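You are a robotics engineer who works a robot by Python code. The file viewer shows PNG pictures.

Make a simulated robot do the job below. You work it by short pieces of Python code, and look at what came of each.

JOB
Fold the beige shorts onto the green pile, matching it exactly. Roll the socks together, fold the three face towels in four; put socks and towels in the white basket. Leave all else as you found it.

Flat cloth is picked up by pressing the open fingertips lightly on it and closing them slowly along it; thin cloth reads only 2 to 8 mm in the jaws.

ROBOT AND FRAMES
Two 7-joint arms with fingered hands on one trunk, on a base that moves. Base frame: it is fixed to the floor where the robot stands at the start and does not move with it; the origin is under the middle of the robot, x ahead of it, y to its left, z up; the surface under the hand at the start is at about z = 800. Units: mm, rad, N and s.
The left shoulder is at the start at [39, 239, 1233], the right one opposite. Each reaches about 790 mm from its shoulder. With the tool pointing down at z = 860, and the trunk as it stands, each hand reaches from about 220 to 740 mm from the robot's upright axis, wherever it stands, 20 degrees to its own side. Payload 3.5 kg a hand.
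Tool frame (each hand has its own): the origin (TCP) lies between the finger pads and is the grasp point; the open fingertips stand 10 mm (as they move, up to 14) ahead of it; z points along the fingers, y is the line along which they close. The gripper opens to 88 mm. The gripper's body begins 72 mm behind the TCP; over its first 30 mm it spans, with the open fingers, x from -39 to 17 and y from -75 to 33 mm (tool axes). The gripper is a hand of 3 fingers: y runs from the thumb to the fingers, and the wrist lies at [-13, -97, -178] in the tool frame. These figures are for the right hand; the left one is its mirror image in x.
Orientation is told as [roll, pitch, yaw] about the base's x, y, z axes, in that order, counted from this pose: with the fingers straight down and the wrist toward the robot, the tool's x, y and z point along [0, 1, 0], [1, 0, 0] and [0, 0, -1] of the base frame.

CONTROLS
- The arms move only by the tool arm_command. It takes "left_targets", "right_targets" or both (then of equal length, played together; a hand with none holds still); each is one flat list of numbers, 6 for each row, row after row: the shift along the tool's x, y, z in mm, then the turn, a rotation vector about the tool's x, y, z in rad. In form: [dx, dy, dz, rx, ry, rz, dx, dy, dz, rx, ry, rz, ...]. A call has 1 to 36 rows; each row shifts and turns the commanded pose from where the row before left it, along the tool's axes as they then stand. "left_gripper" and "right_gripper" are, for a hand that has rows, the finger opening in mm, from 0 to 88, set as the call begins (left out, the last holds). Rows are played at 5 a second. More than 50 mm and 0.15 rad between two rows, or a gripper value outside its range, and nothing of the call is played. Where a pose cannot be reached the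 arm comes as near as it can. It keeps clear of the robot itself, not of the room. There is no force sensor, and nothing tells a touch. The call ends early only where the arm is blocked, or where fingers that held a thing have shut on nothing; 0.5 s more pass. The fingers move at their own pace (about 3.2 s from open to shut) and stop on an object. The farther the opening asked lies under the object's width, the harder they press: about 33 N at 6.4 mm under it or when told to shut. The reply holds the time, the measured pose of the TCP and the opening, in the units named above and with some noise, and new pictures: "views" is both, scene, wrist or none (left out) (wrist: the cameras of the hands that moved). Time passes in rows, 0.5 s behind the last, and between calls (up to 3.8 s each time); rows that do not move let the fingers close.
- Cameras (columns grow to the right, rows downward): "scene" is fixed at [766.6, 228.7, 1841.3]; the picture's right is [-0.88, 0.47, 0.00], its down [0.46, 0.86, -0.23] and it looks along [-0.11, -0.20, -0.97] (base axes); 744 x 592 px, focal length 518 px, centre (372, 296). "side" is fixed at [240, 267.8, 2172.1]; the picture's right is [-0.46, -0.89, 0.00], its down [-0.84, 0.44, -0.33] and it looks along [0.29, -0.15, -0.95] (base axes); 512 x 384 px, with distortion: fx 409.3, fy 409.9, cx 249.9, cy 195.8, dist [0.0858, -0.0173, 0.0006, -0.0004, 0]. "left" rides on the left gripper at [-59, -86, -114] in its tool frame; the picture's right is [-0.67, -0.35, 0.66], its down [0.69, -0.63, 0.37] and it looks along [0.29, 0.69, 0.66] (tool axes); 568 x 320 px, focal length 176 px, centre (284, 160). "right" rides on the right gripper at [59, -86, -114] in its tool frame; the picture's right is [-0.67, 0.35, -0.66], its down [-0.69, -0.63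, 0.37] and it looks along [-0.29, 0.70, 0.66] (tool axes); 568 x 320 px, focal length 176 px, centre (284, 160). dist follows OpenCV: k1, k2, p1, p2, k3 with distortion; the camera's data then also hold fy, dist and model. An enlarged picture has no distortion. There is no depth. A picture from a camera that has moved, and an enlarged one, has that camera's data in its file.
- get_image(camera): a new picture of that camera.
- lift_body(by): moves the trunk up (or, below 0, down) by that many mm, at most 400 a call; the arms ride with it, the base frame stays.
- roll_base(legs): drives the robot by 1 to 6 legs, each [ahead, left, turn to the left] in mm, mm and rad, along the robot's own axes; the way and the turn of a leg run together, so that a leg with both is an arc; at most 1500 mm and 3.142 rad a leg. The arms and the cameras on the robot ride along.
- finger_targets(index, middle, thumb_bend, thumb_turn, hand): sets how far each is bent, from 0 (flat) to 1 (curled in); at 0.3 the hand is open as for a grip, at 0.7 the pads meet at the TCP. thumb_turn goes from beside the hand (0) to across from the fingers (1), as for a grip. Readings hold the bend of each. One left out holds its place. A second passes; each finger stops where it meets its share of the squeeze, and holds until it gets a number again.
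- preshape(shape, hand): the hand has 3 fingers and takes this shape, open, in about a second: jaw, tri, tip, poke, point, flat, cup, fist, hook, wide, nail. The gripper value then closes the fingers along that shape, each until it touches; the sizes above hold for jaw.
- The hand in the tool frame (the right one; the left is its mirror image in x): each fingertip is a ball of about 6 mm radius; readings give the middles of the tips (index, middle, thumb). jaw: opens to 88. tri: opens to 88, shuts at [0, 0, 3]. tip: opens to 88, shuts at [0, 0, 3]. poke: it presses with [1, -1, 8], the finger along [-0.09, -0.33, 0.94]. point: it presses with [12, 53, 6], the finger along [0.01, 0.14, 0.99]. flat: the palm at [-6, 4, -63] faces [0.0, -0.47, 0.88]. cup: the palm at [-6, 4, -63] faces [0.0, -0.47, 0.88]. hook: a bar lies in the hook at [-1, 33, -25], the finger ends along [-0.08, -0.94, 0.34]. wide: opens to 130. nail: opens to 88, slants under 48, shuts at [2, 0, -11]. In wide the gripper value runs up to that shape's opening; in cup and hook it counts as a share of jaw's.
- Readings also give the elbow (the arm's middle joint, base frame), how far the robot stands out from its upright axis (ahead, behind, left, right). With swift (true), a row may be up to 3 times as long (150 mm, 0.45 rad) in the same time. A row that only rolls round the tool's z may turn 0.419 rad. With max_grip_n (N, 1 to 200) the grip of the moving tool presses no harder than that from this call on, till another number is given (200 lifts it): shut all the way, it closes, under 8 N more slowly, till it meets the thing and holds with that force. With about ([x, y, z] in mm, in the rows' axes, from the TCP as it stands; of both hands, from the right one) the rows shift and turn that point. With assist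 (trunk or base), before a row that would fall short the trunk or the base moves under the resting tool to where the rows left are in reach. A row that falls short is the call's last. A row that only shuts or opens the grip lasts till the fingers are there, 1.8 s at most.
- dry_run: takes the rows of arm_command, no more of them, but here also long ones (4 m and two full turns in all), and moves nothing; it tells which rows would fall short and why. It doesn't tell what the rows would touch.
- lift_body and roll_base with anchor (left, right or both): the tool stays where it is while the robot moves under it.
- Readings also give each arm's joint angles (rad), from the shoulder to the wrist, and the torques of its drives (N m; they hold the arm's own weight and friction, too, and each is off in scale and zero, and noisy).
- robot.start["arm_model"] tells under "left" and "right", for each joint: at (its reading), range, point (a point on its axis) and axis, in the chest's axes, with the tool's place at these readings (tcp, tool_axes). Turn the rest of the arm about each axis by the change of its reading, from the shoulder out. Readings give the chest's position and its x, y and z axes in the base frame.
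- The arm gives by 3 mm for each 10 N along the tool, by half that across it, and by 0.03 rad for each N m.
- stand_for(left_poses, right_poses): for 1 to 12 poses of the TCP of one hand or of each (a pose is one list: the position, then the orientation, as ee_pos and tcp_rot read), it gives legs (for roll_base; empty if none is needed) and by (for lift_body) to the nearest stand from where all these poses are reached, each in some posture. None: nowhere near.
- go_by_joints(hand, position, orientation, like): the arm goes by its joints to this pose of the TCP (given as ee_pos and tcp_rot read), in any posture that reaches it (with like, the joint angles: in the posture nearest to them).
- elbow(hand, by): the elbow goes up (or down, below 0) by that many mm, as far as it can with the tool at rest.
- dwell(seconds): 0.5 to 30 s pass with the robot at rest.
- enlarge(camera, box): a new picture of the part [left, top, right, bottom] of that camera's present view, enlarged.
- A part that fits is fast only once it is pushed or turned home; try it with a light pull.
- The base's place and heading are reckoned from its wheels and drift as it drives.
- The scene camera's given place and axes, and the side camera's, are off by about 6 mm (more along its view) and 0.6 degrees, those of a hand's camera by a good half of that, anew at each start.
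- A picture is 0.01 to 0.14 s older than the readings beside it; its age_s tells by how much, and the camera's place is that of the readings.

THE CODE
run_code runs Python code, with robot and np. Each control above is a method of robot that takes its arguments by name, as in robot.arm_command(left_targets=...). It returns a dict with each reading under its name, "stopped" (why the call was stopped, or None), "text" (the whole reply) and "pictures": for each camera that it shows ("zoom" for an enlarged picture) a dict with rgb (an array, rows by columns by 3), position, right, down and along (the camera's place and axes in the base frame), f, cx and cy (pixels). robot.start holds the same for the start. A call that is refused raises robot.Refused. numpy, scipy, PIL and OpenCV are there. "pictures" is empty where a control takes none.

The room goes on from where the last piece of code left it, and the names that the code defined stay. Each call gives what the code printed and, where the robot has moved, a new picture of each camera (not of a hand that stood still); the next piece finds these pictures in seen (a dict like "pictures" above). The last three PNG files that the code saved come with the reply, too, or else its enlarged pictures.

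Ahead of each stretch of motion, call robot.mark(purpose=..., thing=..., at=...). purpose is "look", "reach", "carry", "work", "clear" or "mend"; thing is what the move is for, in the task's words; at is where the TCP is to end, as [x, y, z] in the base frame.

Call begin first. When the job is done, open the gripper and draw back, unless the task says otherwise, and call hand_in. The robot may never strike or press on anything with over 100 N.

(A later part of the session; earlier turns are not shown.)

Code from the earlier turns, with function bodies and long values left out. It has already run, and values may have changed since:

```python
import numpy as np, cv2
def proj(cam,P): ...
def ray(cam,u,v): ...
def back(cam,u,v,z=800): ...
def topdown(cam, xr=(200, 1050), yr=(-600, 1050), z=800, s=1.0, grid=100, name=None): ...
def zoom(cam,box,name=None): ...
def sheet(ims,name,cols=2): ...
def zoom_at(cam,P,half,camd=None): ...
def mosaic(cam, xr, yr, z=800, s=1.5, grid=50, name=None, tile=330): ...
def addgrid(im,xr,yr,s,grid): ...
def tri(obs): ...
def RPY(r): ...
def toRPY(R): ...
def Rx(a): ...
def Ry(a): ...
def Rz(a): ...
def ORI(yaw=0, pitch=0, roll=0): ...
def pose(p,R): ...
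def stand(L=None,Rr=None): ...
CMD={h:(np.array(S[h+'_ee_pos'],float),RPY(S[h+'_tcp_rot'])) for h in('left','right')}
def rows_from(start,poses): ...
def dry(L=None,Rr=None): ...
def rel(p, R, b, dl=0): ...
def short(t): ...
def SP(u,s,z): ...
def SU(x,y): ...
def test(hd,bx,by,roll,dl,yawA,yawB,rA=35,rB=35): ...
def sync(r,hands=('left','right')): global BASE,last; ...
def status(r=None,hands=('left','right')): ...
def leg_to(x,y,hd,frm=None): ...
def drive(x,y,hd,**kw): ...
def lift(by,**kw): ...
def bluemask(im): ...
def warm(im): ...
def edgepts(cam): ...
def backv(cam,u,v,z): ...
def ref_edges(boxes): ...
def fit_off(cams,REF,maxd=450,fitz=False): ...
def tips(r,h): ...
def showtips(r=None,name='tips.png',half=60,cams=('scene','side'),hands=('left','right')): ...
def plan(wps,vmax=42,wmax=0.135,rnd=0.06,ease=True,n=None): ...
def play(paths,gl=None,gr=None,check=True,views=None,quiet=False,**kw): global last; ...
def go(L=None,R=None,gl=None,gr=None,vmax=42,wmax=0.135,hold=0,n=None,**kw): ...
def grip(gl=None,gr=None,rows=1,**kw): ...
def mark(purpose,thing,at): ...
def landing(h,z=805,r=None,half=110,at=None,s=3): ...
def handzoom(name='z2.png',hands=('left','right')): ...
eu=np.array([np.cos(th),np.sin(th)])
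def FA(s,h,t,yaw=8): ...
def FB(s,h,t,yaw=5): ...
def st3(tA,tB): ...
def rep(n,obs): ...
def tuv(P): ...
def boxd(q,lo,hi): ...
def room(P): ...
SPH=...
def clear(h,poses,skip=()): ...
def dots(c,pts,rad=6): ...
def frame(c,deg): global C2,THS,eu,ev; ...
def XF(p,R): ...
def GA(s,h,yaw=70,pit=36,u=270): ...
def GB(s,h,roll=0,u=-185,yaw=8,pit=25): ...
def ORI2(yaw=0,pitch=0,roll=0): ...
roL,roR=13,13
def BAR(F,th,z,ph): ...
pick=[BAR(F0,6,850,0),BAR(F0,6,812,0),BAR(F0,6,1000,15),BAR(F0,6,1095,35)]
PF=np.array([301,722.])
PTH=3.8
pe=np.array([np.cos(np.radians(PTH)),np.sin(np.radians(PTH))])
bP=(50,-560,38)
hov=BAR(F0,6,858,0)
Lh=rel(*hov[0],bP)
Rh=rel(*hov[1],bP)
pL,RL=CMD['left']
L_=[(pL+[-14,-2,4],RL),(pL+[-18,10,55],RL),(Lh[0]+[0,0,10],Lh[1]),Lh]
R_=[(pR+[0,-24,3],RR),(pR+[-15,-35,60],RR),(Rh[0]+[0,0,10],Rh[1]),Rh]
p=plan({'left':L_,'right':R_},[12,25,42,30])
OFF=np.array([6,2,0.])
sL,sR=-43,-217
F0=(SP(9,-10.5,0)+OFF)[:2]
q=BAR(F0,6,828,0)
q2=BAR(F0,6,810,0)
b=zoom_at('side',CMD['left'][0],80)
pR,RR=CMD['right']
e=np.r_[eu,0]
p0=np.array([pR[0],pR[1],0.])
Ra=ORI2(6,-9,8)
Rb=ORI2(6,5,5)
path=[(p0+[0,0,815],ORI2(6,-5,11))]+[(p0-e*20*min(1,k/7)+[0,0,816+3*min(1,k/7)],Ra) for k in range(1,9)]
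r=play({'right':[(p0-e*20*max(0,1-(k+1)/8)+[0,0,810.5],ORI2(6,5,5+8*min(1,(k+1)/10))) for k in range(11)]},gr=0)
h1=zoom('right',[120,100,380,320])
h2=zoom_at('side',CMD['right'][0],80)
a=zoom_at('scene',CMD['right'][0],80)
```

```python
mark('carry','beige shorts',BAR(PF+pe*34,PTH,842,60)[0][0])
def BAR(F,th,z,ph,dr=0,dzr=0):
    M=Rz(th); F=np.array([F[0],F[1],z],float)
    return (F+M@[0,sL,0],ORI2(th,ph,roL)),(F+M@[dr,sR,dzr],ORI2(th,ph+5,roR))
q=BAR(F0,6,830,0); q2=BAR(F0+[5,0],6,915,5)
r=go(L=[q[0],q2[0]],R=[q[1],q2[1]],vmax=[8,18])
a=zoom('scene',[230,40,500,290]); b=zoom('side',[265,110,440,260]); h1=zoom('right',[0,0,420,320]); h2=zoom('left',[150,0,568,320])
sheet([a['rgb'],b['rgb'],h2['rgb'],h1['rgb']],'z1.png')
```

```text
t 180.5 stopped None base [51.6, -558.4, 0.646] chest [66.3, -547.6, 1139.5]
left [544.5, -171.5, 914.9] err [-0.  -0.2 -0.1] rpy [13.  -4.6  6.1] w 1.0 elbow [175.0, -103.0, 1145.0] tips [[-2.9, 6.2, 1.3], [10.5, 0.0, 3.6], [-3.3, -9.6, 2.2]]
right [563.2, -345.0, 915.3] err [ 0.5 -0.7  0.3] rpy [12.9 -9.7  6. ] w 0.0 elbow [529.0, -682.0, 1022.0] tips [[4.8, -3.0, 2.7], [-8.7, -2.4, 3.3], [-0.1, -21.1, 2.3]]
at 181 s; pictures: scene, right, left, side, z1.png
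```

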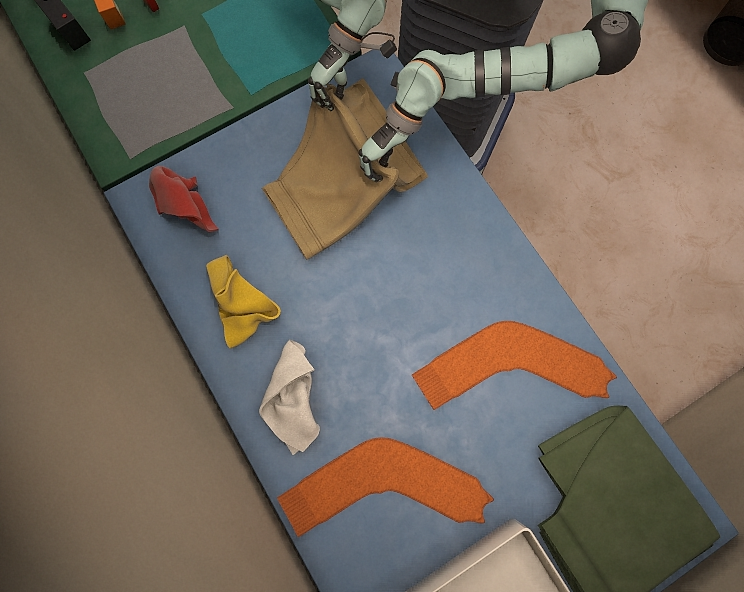

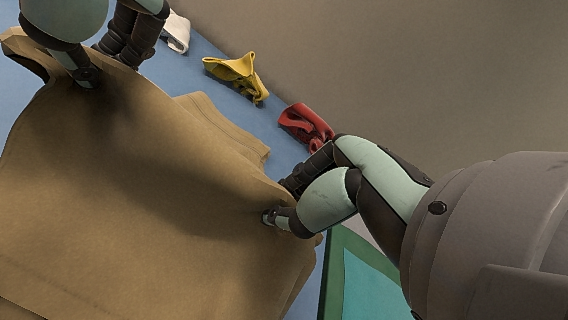

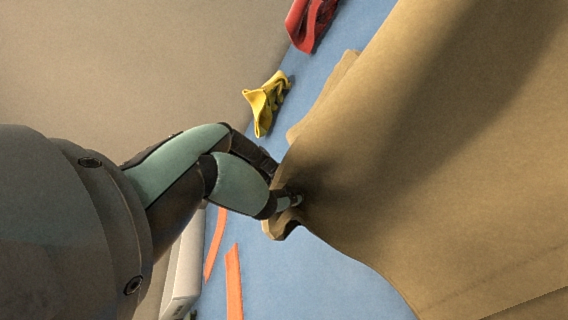

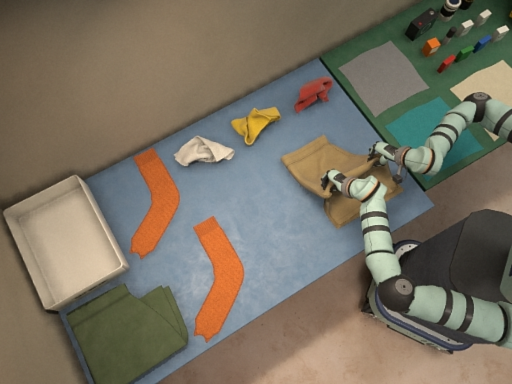

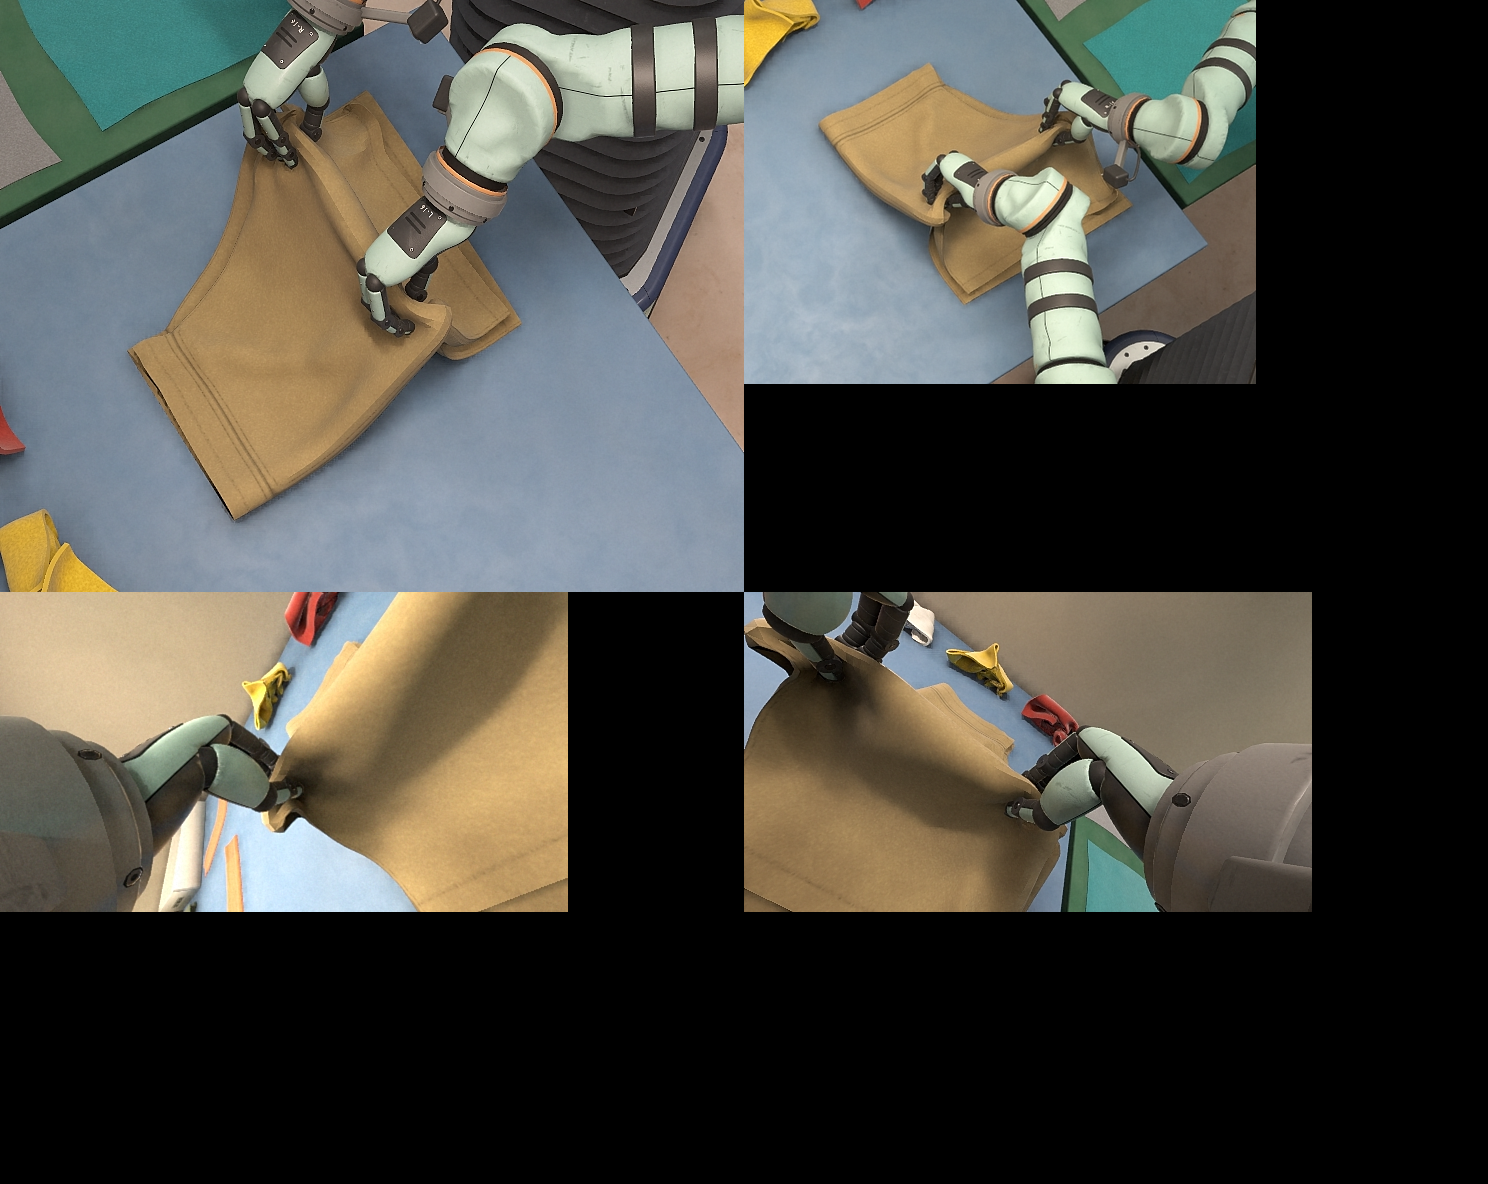

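```python
q=BAR(F0+[10,0],6,1010,12); q2=BAR(F0+[10,0],6,1098,28)
r=go(L=[q[0],q2[0]],R=[q[1],q2[1]],vmax=24)
r=robot.elbow(hand='left',by=-200); sync(r,['left']); status(r,['left'])
a=zoom('scene',[230,20,520,290]); b=zoom('side',[265,90,440,260])
sheet([a['rgb'],b['rgb']],'z1.png')
```

```text
t 183.6 stopped None base [51.6, -558.4, 0.646] chest [66.1, -547.3, 1139.5]
left [549.3, -170.8, 1097.5] err [-0.2  0.5 -0.5] rpy [ 13.2 -27.9   6. ] w 0.3 elbow [132.0, -75.0, 1205.0] tips [[-3.7, 6.8, 2.3], [10.5, 0.0, 3.6], [-3.1, -9.9, 1.5]]
right [568.6, -345.2, 1098.4] err [ 0.9 -0.9  0.4] rpy [ 13.3 -33.    5.9] w 0.0 elbow [546.0, -646.0, 1097.0] tips [[4.8, -3.0, 2.7], [-8.7, -1.9, 3.2], [1.1, -19.5, 1.6]]
t 185.2 stopped None base [51.6, -558.4, 0.646] chest [66.3, -547.8, 1139.7]
left [549.2, -171.4, 1096.7] err [0. 0. 0.] rpy [ 13.1 -27.8   5.9] w 0.3 elbow [185.0, -168.0, 1006.0] tips [[-3.7, 6.8, 2.3], [10.5, 0.0, 3.6], [-3.1, -9.9, 1.5]]
at 185 s; pictures: scene, right, left, side, z1.png
```

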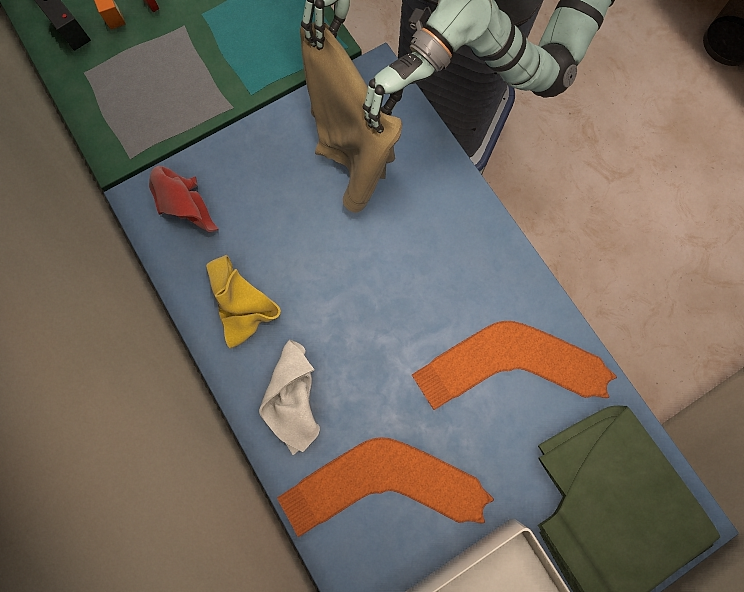

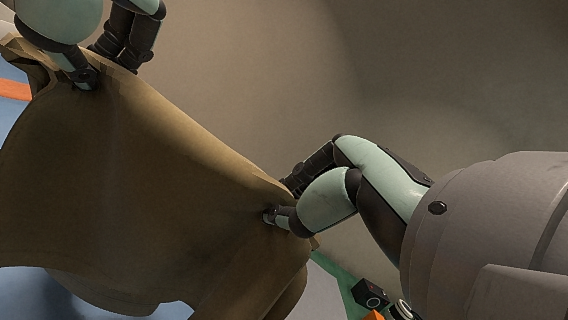

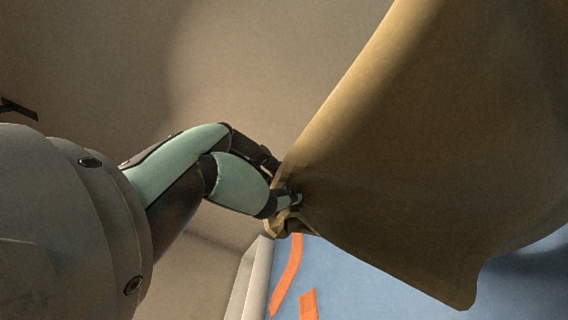

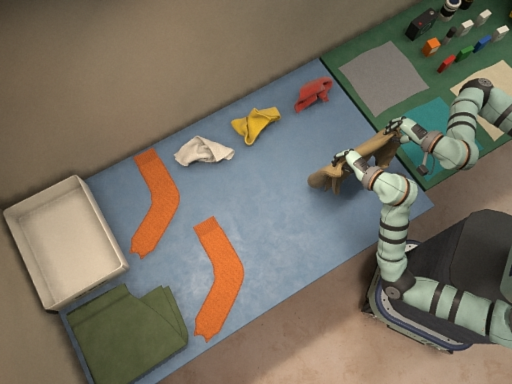

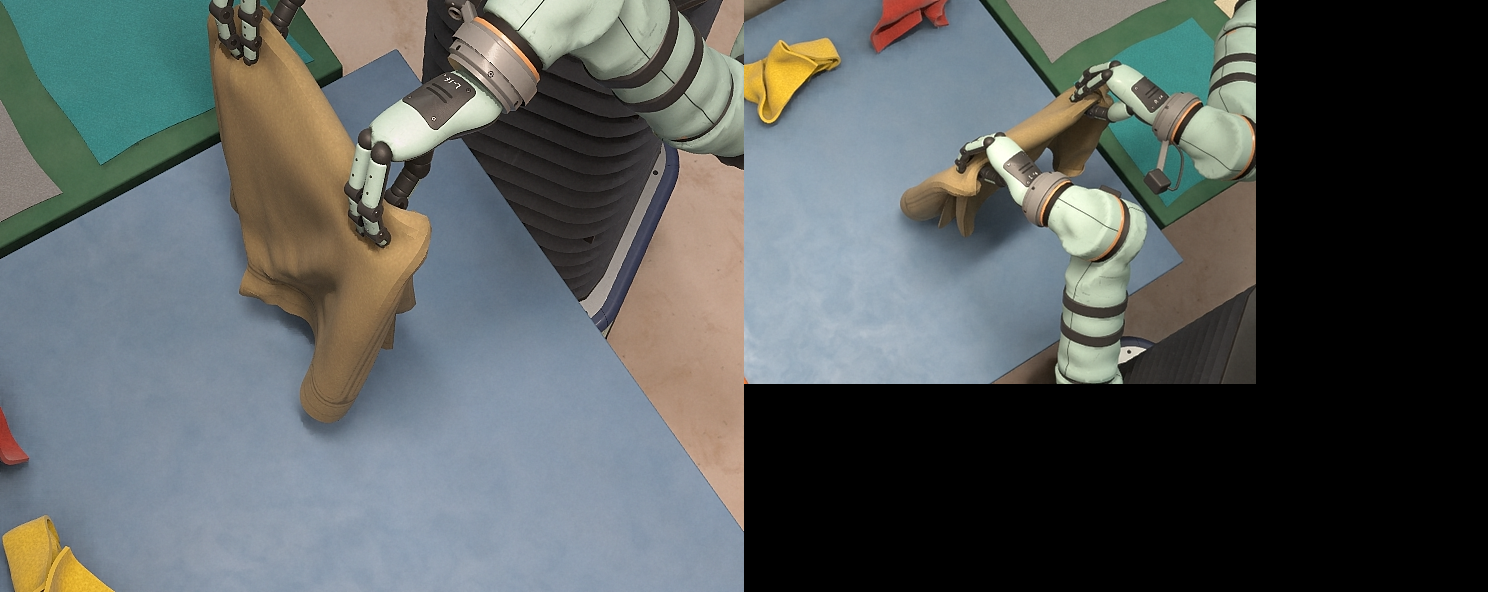

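```python
r=drive(-10,170,38)
lc=seen['left']; rc=seen['right']
a=zoom('scene',[480,330,744,592]); b=zoom('side',[20,180,280,384])
sheet([a['rgb'],b['rgb']],'z1.png')
showtips(half=70)
```

```text
t 190.9 stopped None base [-21.5, 161.9, 0.662] chest [-1.5, 175.9, 1139.7]
left [476.1, 559.2, 1096.7] err [0. 0. 0.] rpy [ 13.1 -27.9   6.8] w 0.3 elbow [112.0, 557.0, 1007.0] tips [[-5.4, 7.8, 2.0], [10.5, 0.0, 3.6], [-3.1, -9.9, 1.5]]
right [498.2, 385.5, 1098.4] err [0. 0. 0.] rpy [ 13.2 -33.    6.8] w 0.0 elbow [480.0, 84.0, 1097.0] tips [[4.8, -3.0, 2.7], [-8.7, -1.9, 3.2], [1.1, -19.5, 1.6]]
at 192 s; pictures: scene, right, left, side, z1.png, tips.png
```

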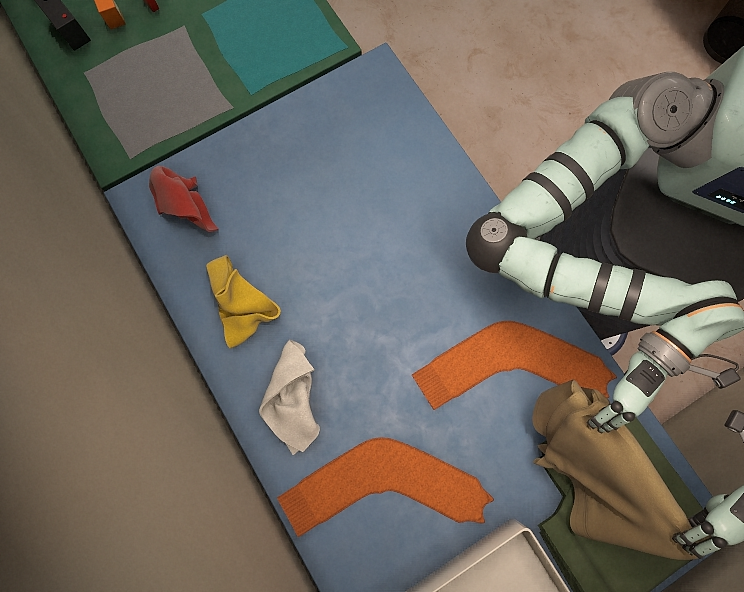

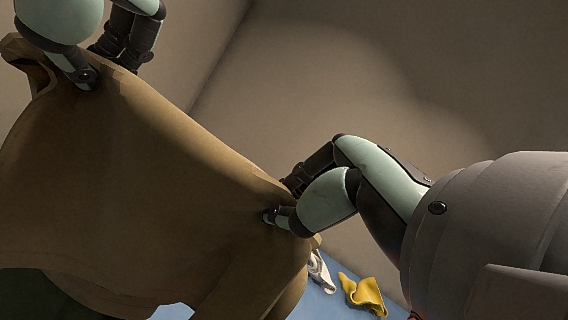

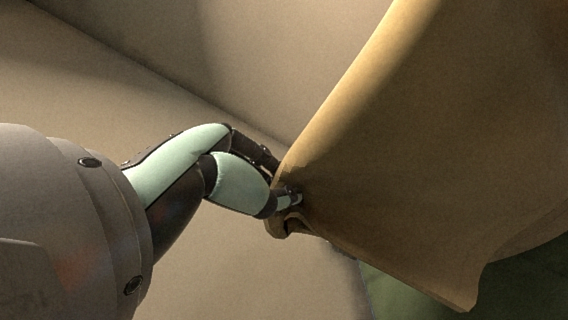

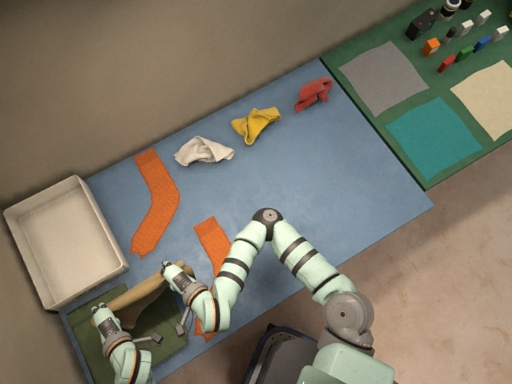

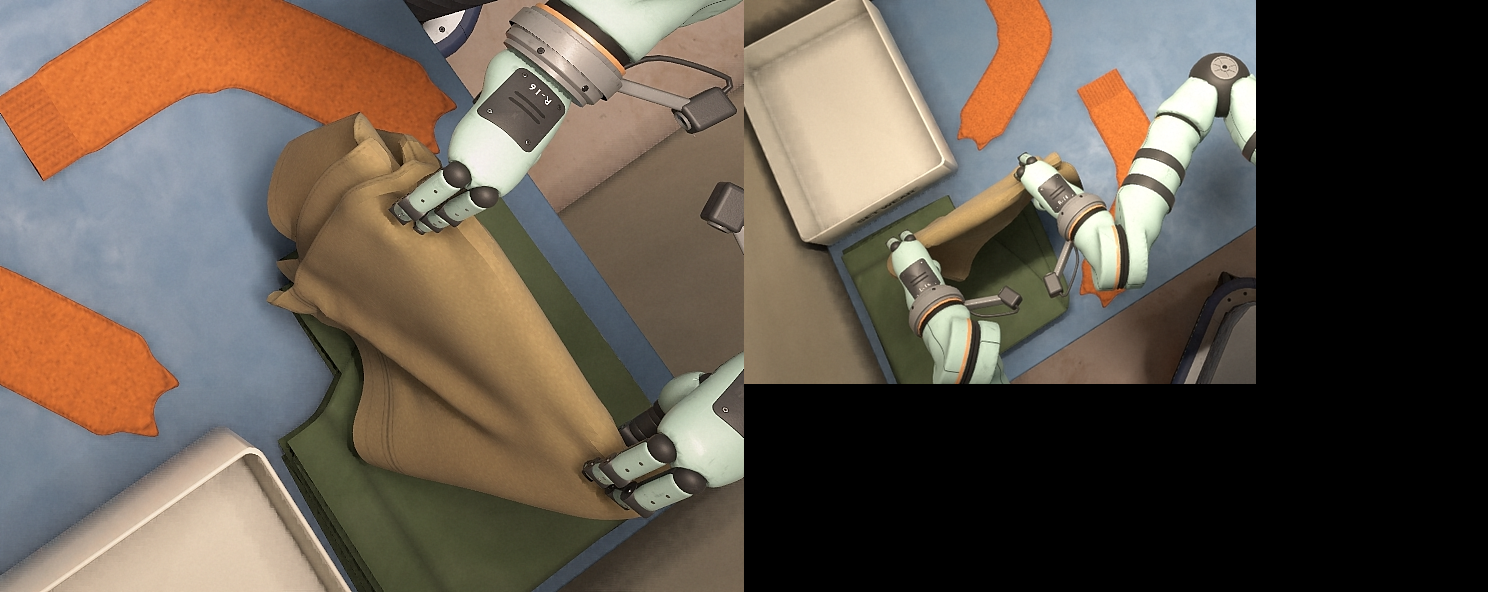

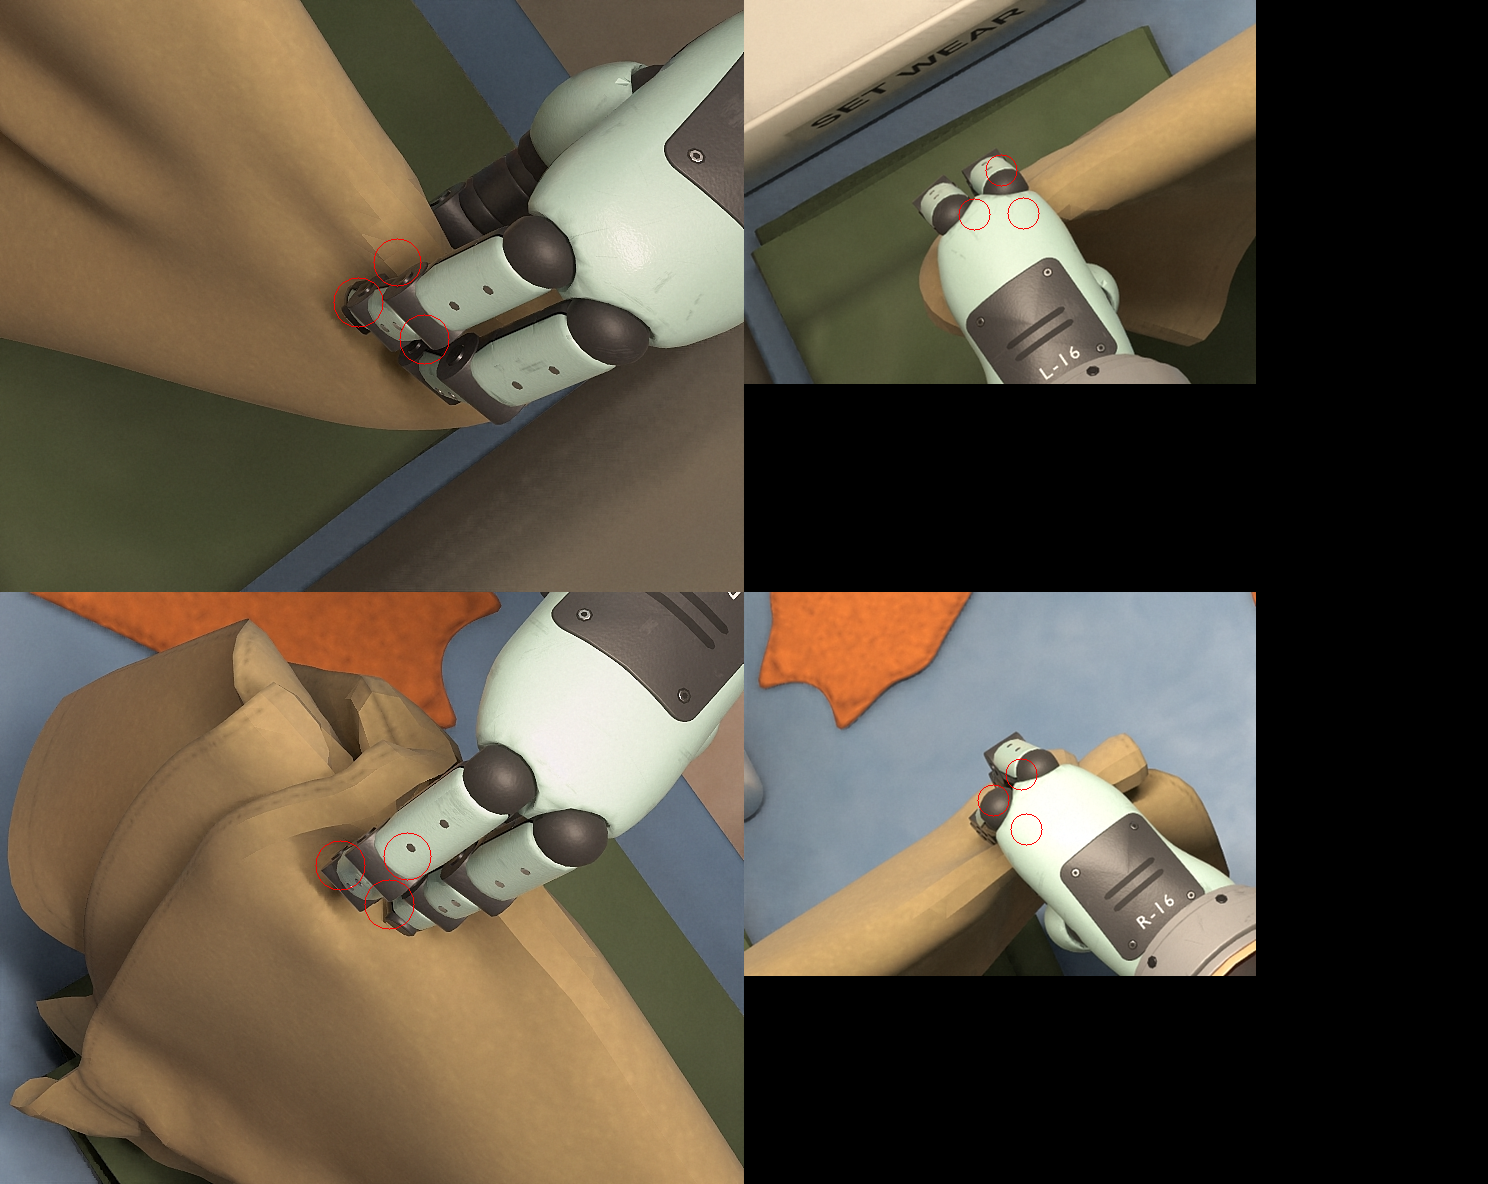

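```python
a=zoom('scene',[500,360,744,592]); b=zoom('side',[70,230,230,360]); h1=zoom('right',[0,150,360,320]); h2=zoom('left',[300,150,568,320])
sheet([a['rgb'],b['rgb'],h2['rgb'],h1['rgb']],'z1.png')
```

```text
at 192 s; pictures: z1.png
```

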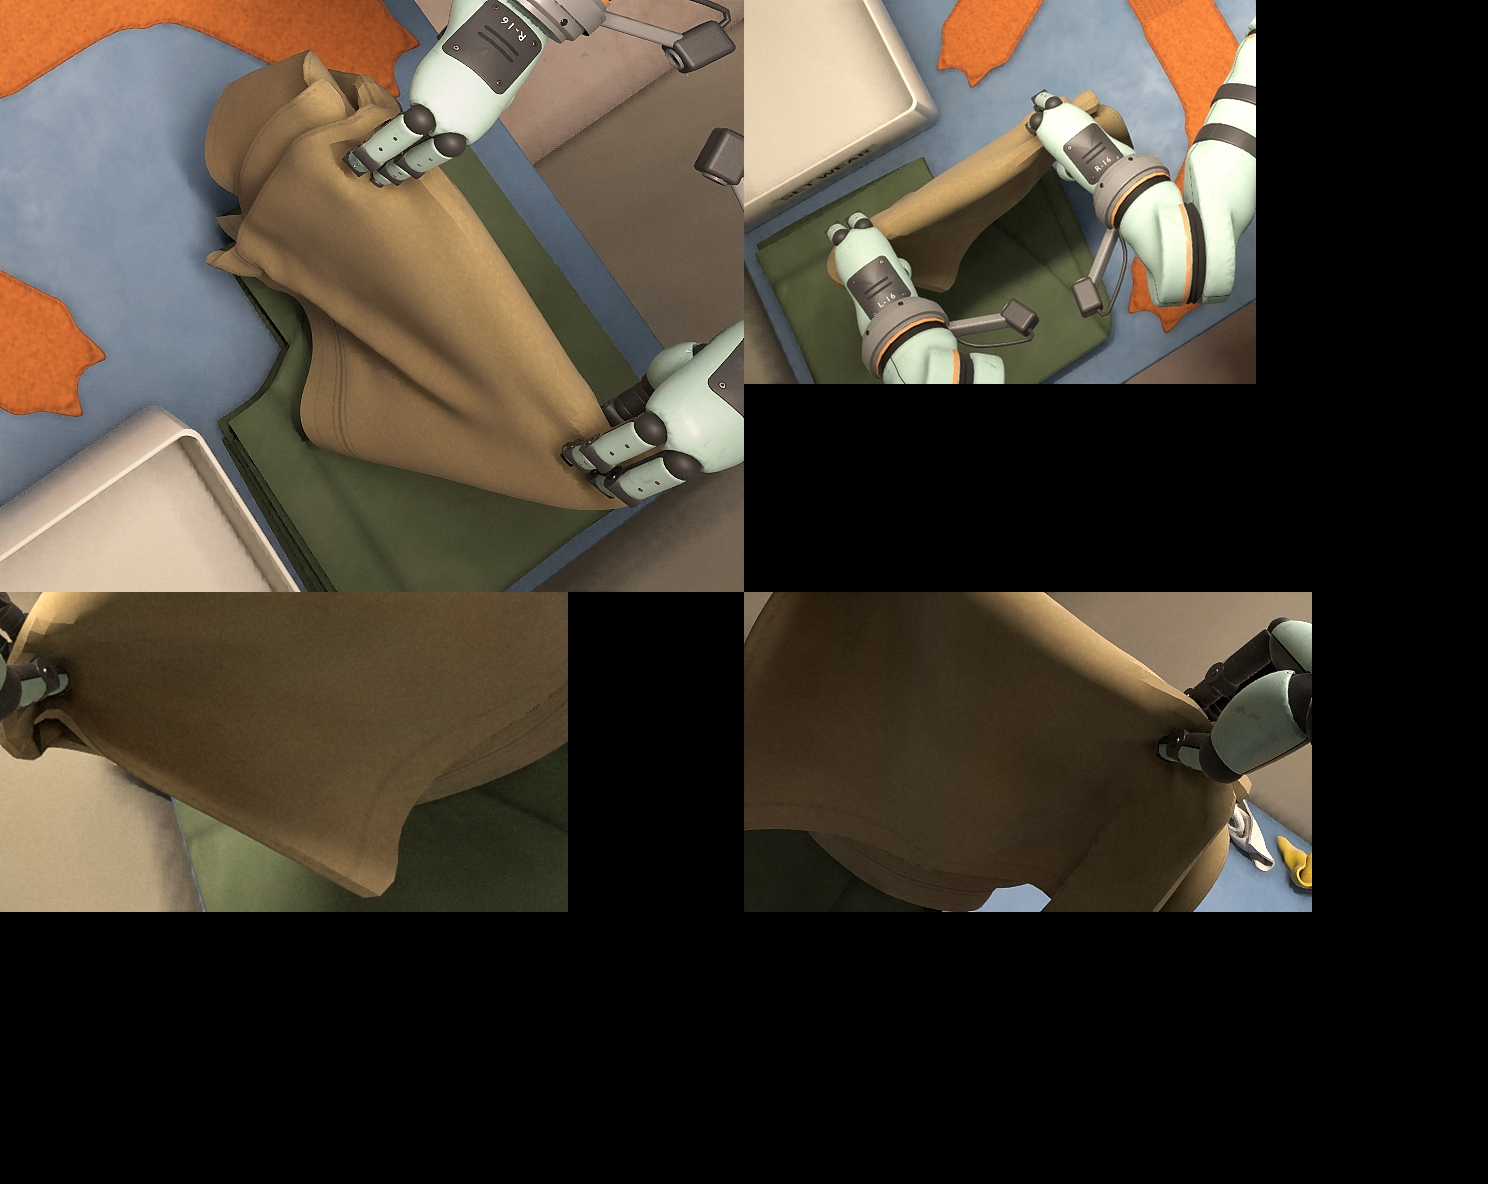

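```python
for n,uv in dict(wleft=(308,440),wright=(207,258),wright2=(220,216)).items():
    print(n,[back(a,*uv,z).round() for z in (855,875)])
print('hem inner',tri([(b,(203,290)),(h2,(383,302))]))
OFF=np.array([1,-4,0.]); PF=np.array([302,720.])+OFF[:2]
def D(d,z,ph,dy=0): return BAR(PF+pe*d+[0,dy],PTH,z,ph,dr=-4,dzr=4)
drape=[D(270,1098,42),D(280,1066,46),D(160,955,52),D(34,845,60),D(-20,852,60)]
print(short(dry(L=[q[0] for q in drape],Rr=[q[1] for q in drape])))
print(clear('left',[q[0] for q in drape]),clear('right',[q[1] for q in drape]))
for q in drape: print(q[0][0].round(),room(q[0][0]+q[0][1]@np.array([13,-97,-178.]))['wallL'].round())
```

```text
wleft [array([547., 571., 855.]), array([551., 564., 875.])]
wright [array([544., 435., 855.]), array([549., 431., 875.])]
wright2 [array([521., 415., 855.]), array([526., 412., 875.])]
hem inner (array([422. , 541.4, 955.3]), [5.4, 5.4])
every row is in reach
(37, 1, 'ring', 'wallL') (37, 3, 'palm', 'table')
[ 575.  691. 1098.] 92.0
[ 585.  692. 1066.] 92.0
[465. 684. 955.] 94.0
[340. 675. 845.] 96.0
[286. 672. 852.] 96.0
at 192 s; pictures: scene, side
```

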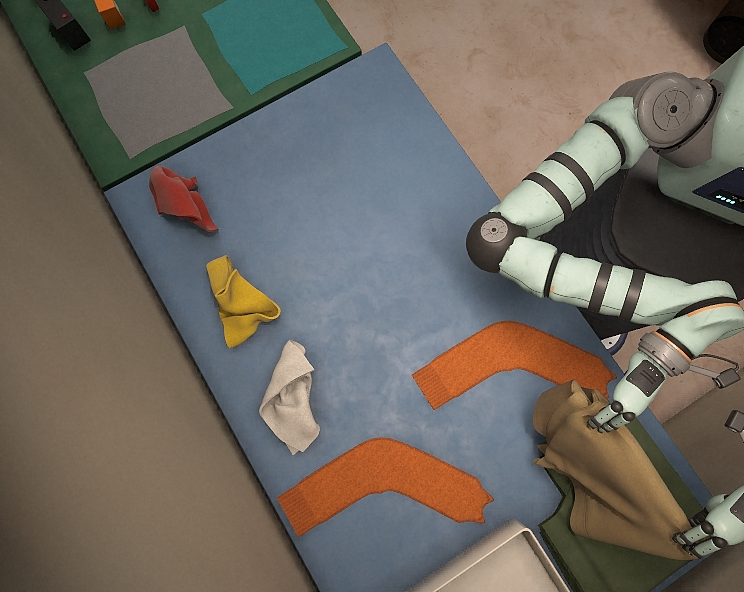

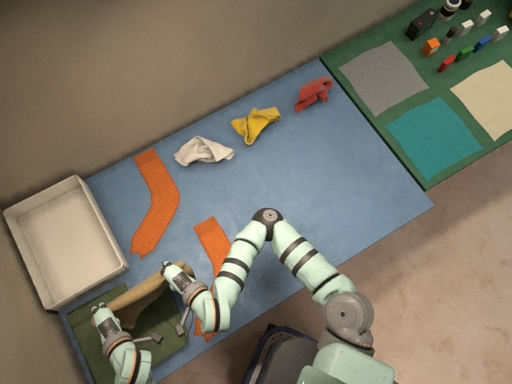

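```python
SPH0=dict(SPH)
dr1=[D(235,1128,38,-50),D(295,1126,46),D(292,1060,50),D(288,1005,52)]
p=plan({'left':[q[0] for q in dr1],'right':[q[1] for q in dr1]},[18,14,16,14])
print(short(dry(L=p['left'],Rr=p['right'])),clear('left',p['left']),clear('right',p['right']))
mark('carry','beige shorts',D(34,845,60)[0][0])
r=play(p)
a=zoom('scene',[480,400,744,592]); b=zoom('side',[0,200,200,360]); h1=zoom('right',[0,50,400,320]); h2=zoom('left',[200,50,568,320])
sheet([a['rgb'],b['rgb'],h2['rgb'],h1['rgb']],'z1.png')
```

```text
every row is in reach (37, 21, 'ring', 'wallL') (127, 21, 'palm', 'basket')
t 197.7 stopped None base [-21.5, 161.9, 0.662] chest [-1.3, 176.1, 1139.4]
left [593.1, 691.4, 1005.9] err [-0.1 -0.8  0.9] rpy [ 13.4 -52.    3.4] w 0.0 elbow [119.0, 563.0, 1025.0] tips [[-5.9, 8.7, 2.5], [10.5, 0.0, 3.6], [-3.5, -8.9, 2.4]]
right [600.1, 517.9, 1009.8] err [-0.7 -0.4  0.8] rpy [ 13.4 -56.8   3.3] w 0.0 elbow [445.0, 174.0, 1091.0] tips [[5.1, -4.3, 0.9], [-8.7, -1.9, 3.2], [0.6, -19.3, 2.3]]
at 198 s; pictures: scene, right, left, side, z1.png
```

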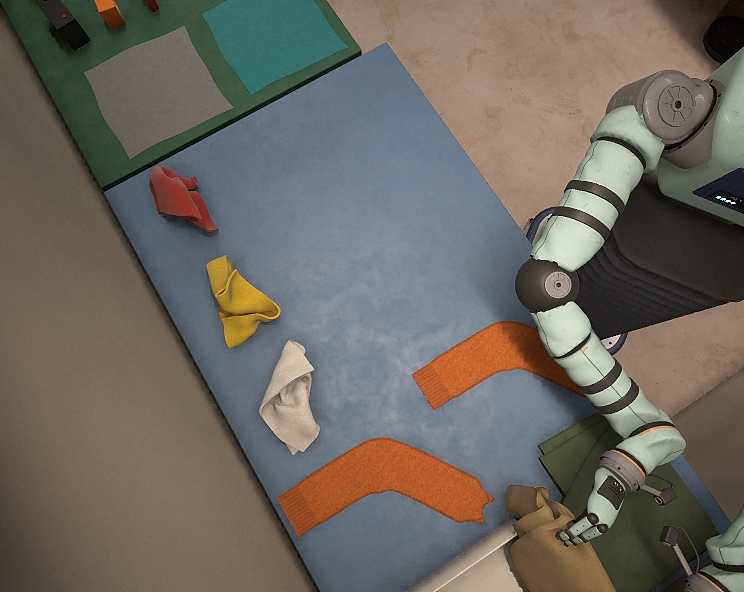

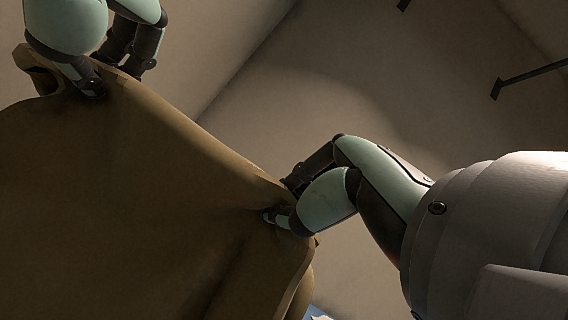

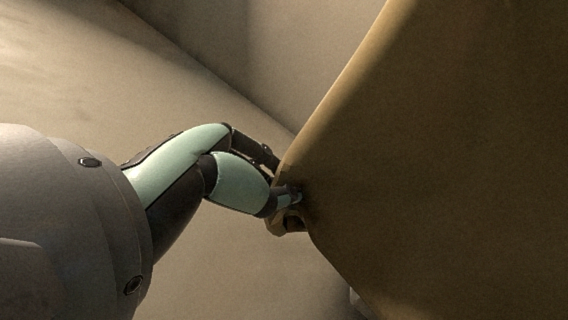

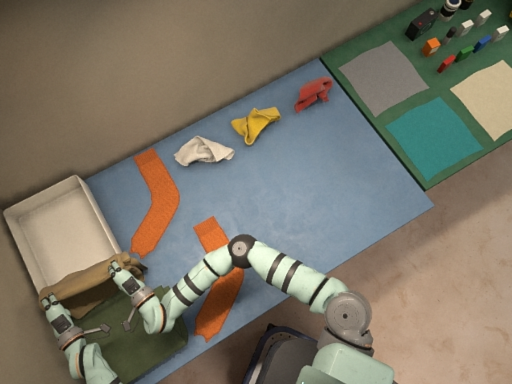

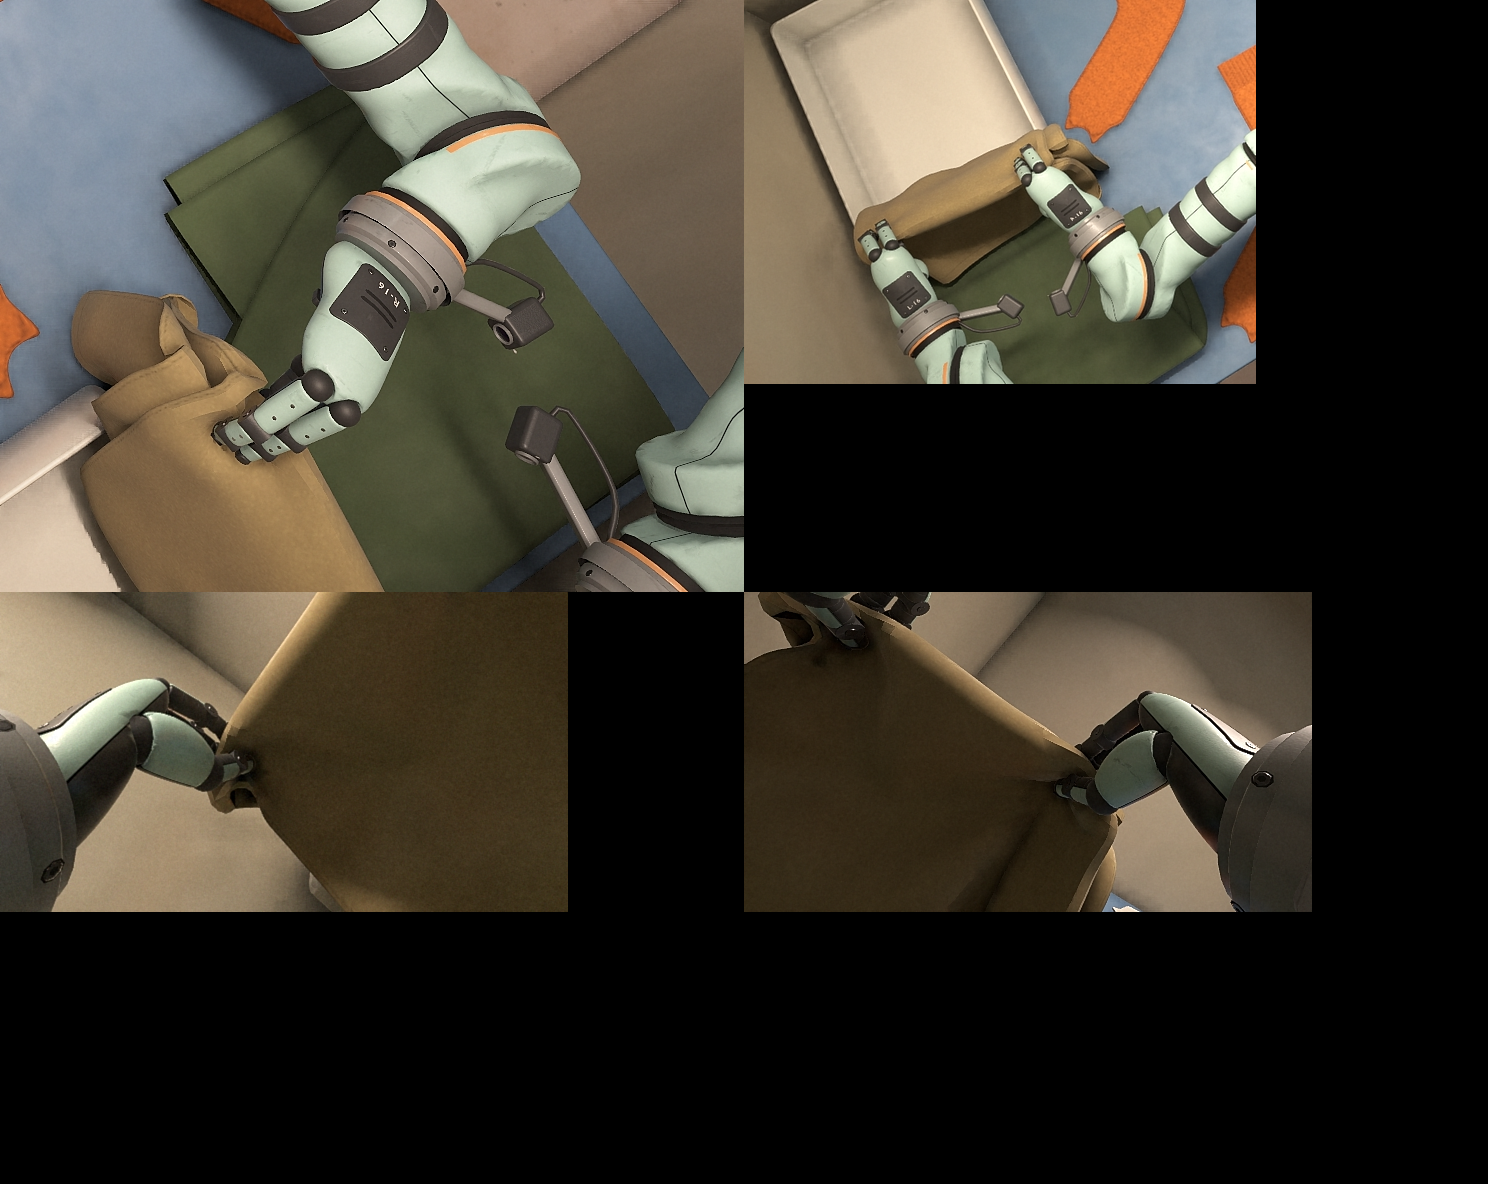

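```python
print([back(b,205,288,z).round() for z in (830,850,870)])
dr2=[D(278,978,53),D(222,962,54),D(140,915,57)]
p=plan({'left':[q[0] for q in dr2],'right':[q[1] for q in dr2]},[12,14,16])
print(clear('left',p['left']),clear('right',p['right']))
r=play(p)
a=zoom('scene',[480,400,744,592]); b=zoom('side',[20,220,210,384]); h1=zoom('right',[0,50,400,320]); h2=zoom('left',[200,50,568,320])
sheet([a['rgb'],b['rgb'],h2['rgb'],h1['rgb']],'z1.png')
```

```text
[array([534., 707., 830.]), array([529., 700., 850.]), array([525., 694., 870.])]
(37, 1, 'ring', 'wallL') (61, 14, 'wrist', 'table')
t 202.1 stopped None base [-21.5, 161.9, 0.662] chest [-2.7, 175.9, 1139.7]
left [446.0, 682.2, 916.6] err [ 0.5 -0.2  1.6] rpy [ 13.2 -56.8   3.7] w 0.0 elbow [-26.0, 554.0, 896.0] tips [[-5.9, 8.7, 2.5], [10.5, 0.0, 3.6], [-3.5, -8.9, 2.4]]
right [452.2, 508.6, 919.8] err [-0.9  0.1  0.8] rpy [ 13.  -62.    3.6] w 0.0 elbow [371.0, 182.0, 964.0] tips [[5.1, -4.3, 0.9], [-8.7, -1.9, 3.2], [0.6, -19.3, 2.3]]
at 202 s; pictures: scene, right, left, side, z1.png
```

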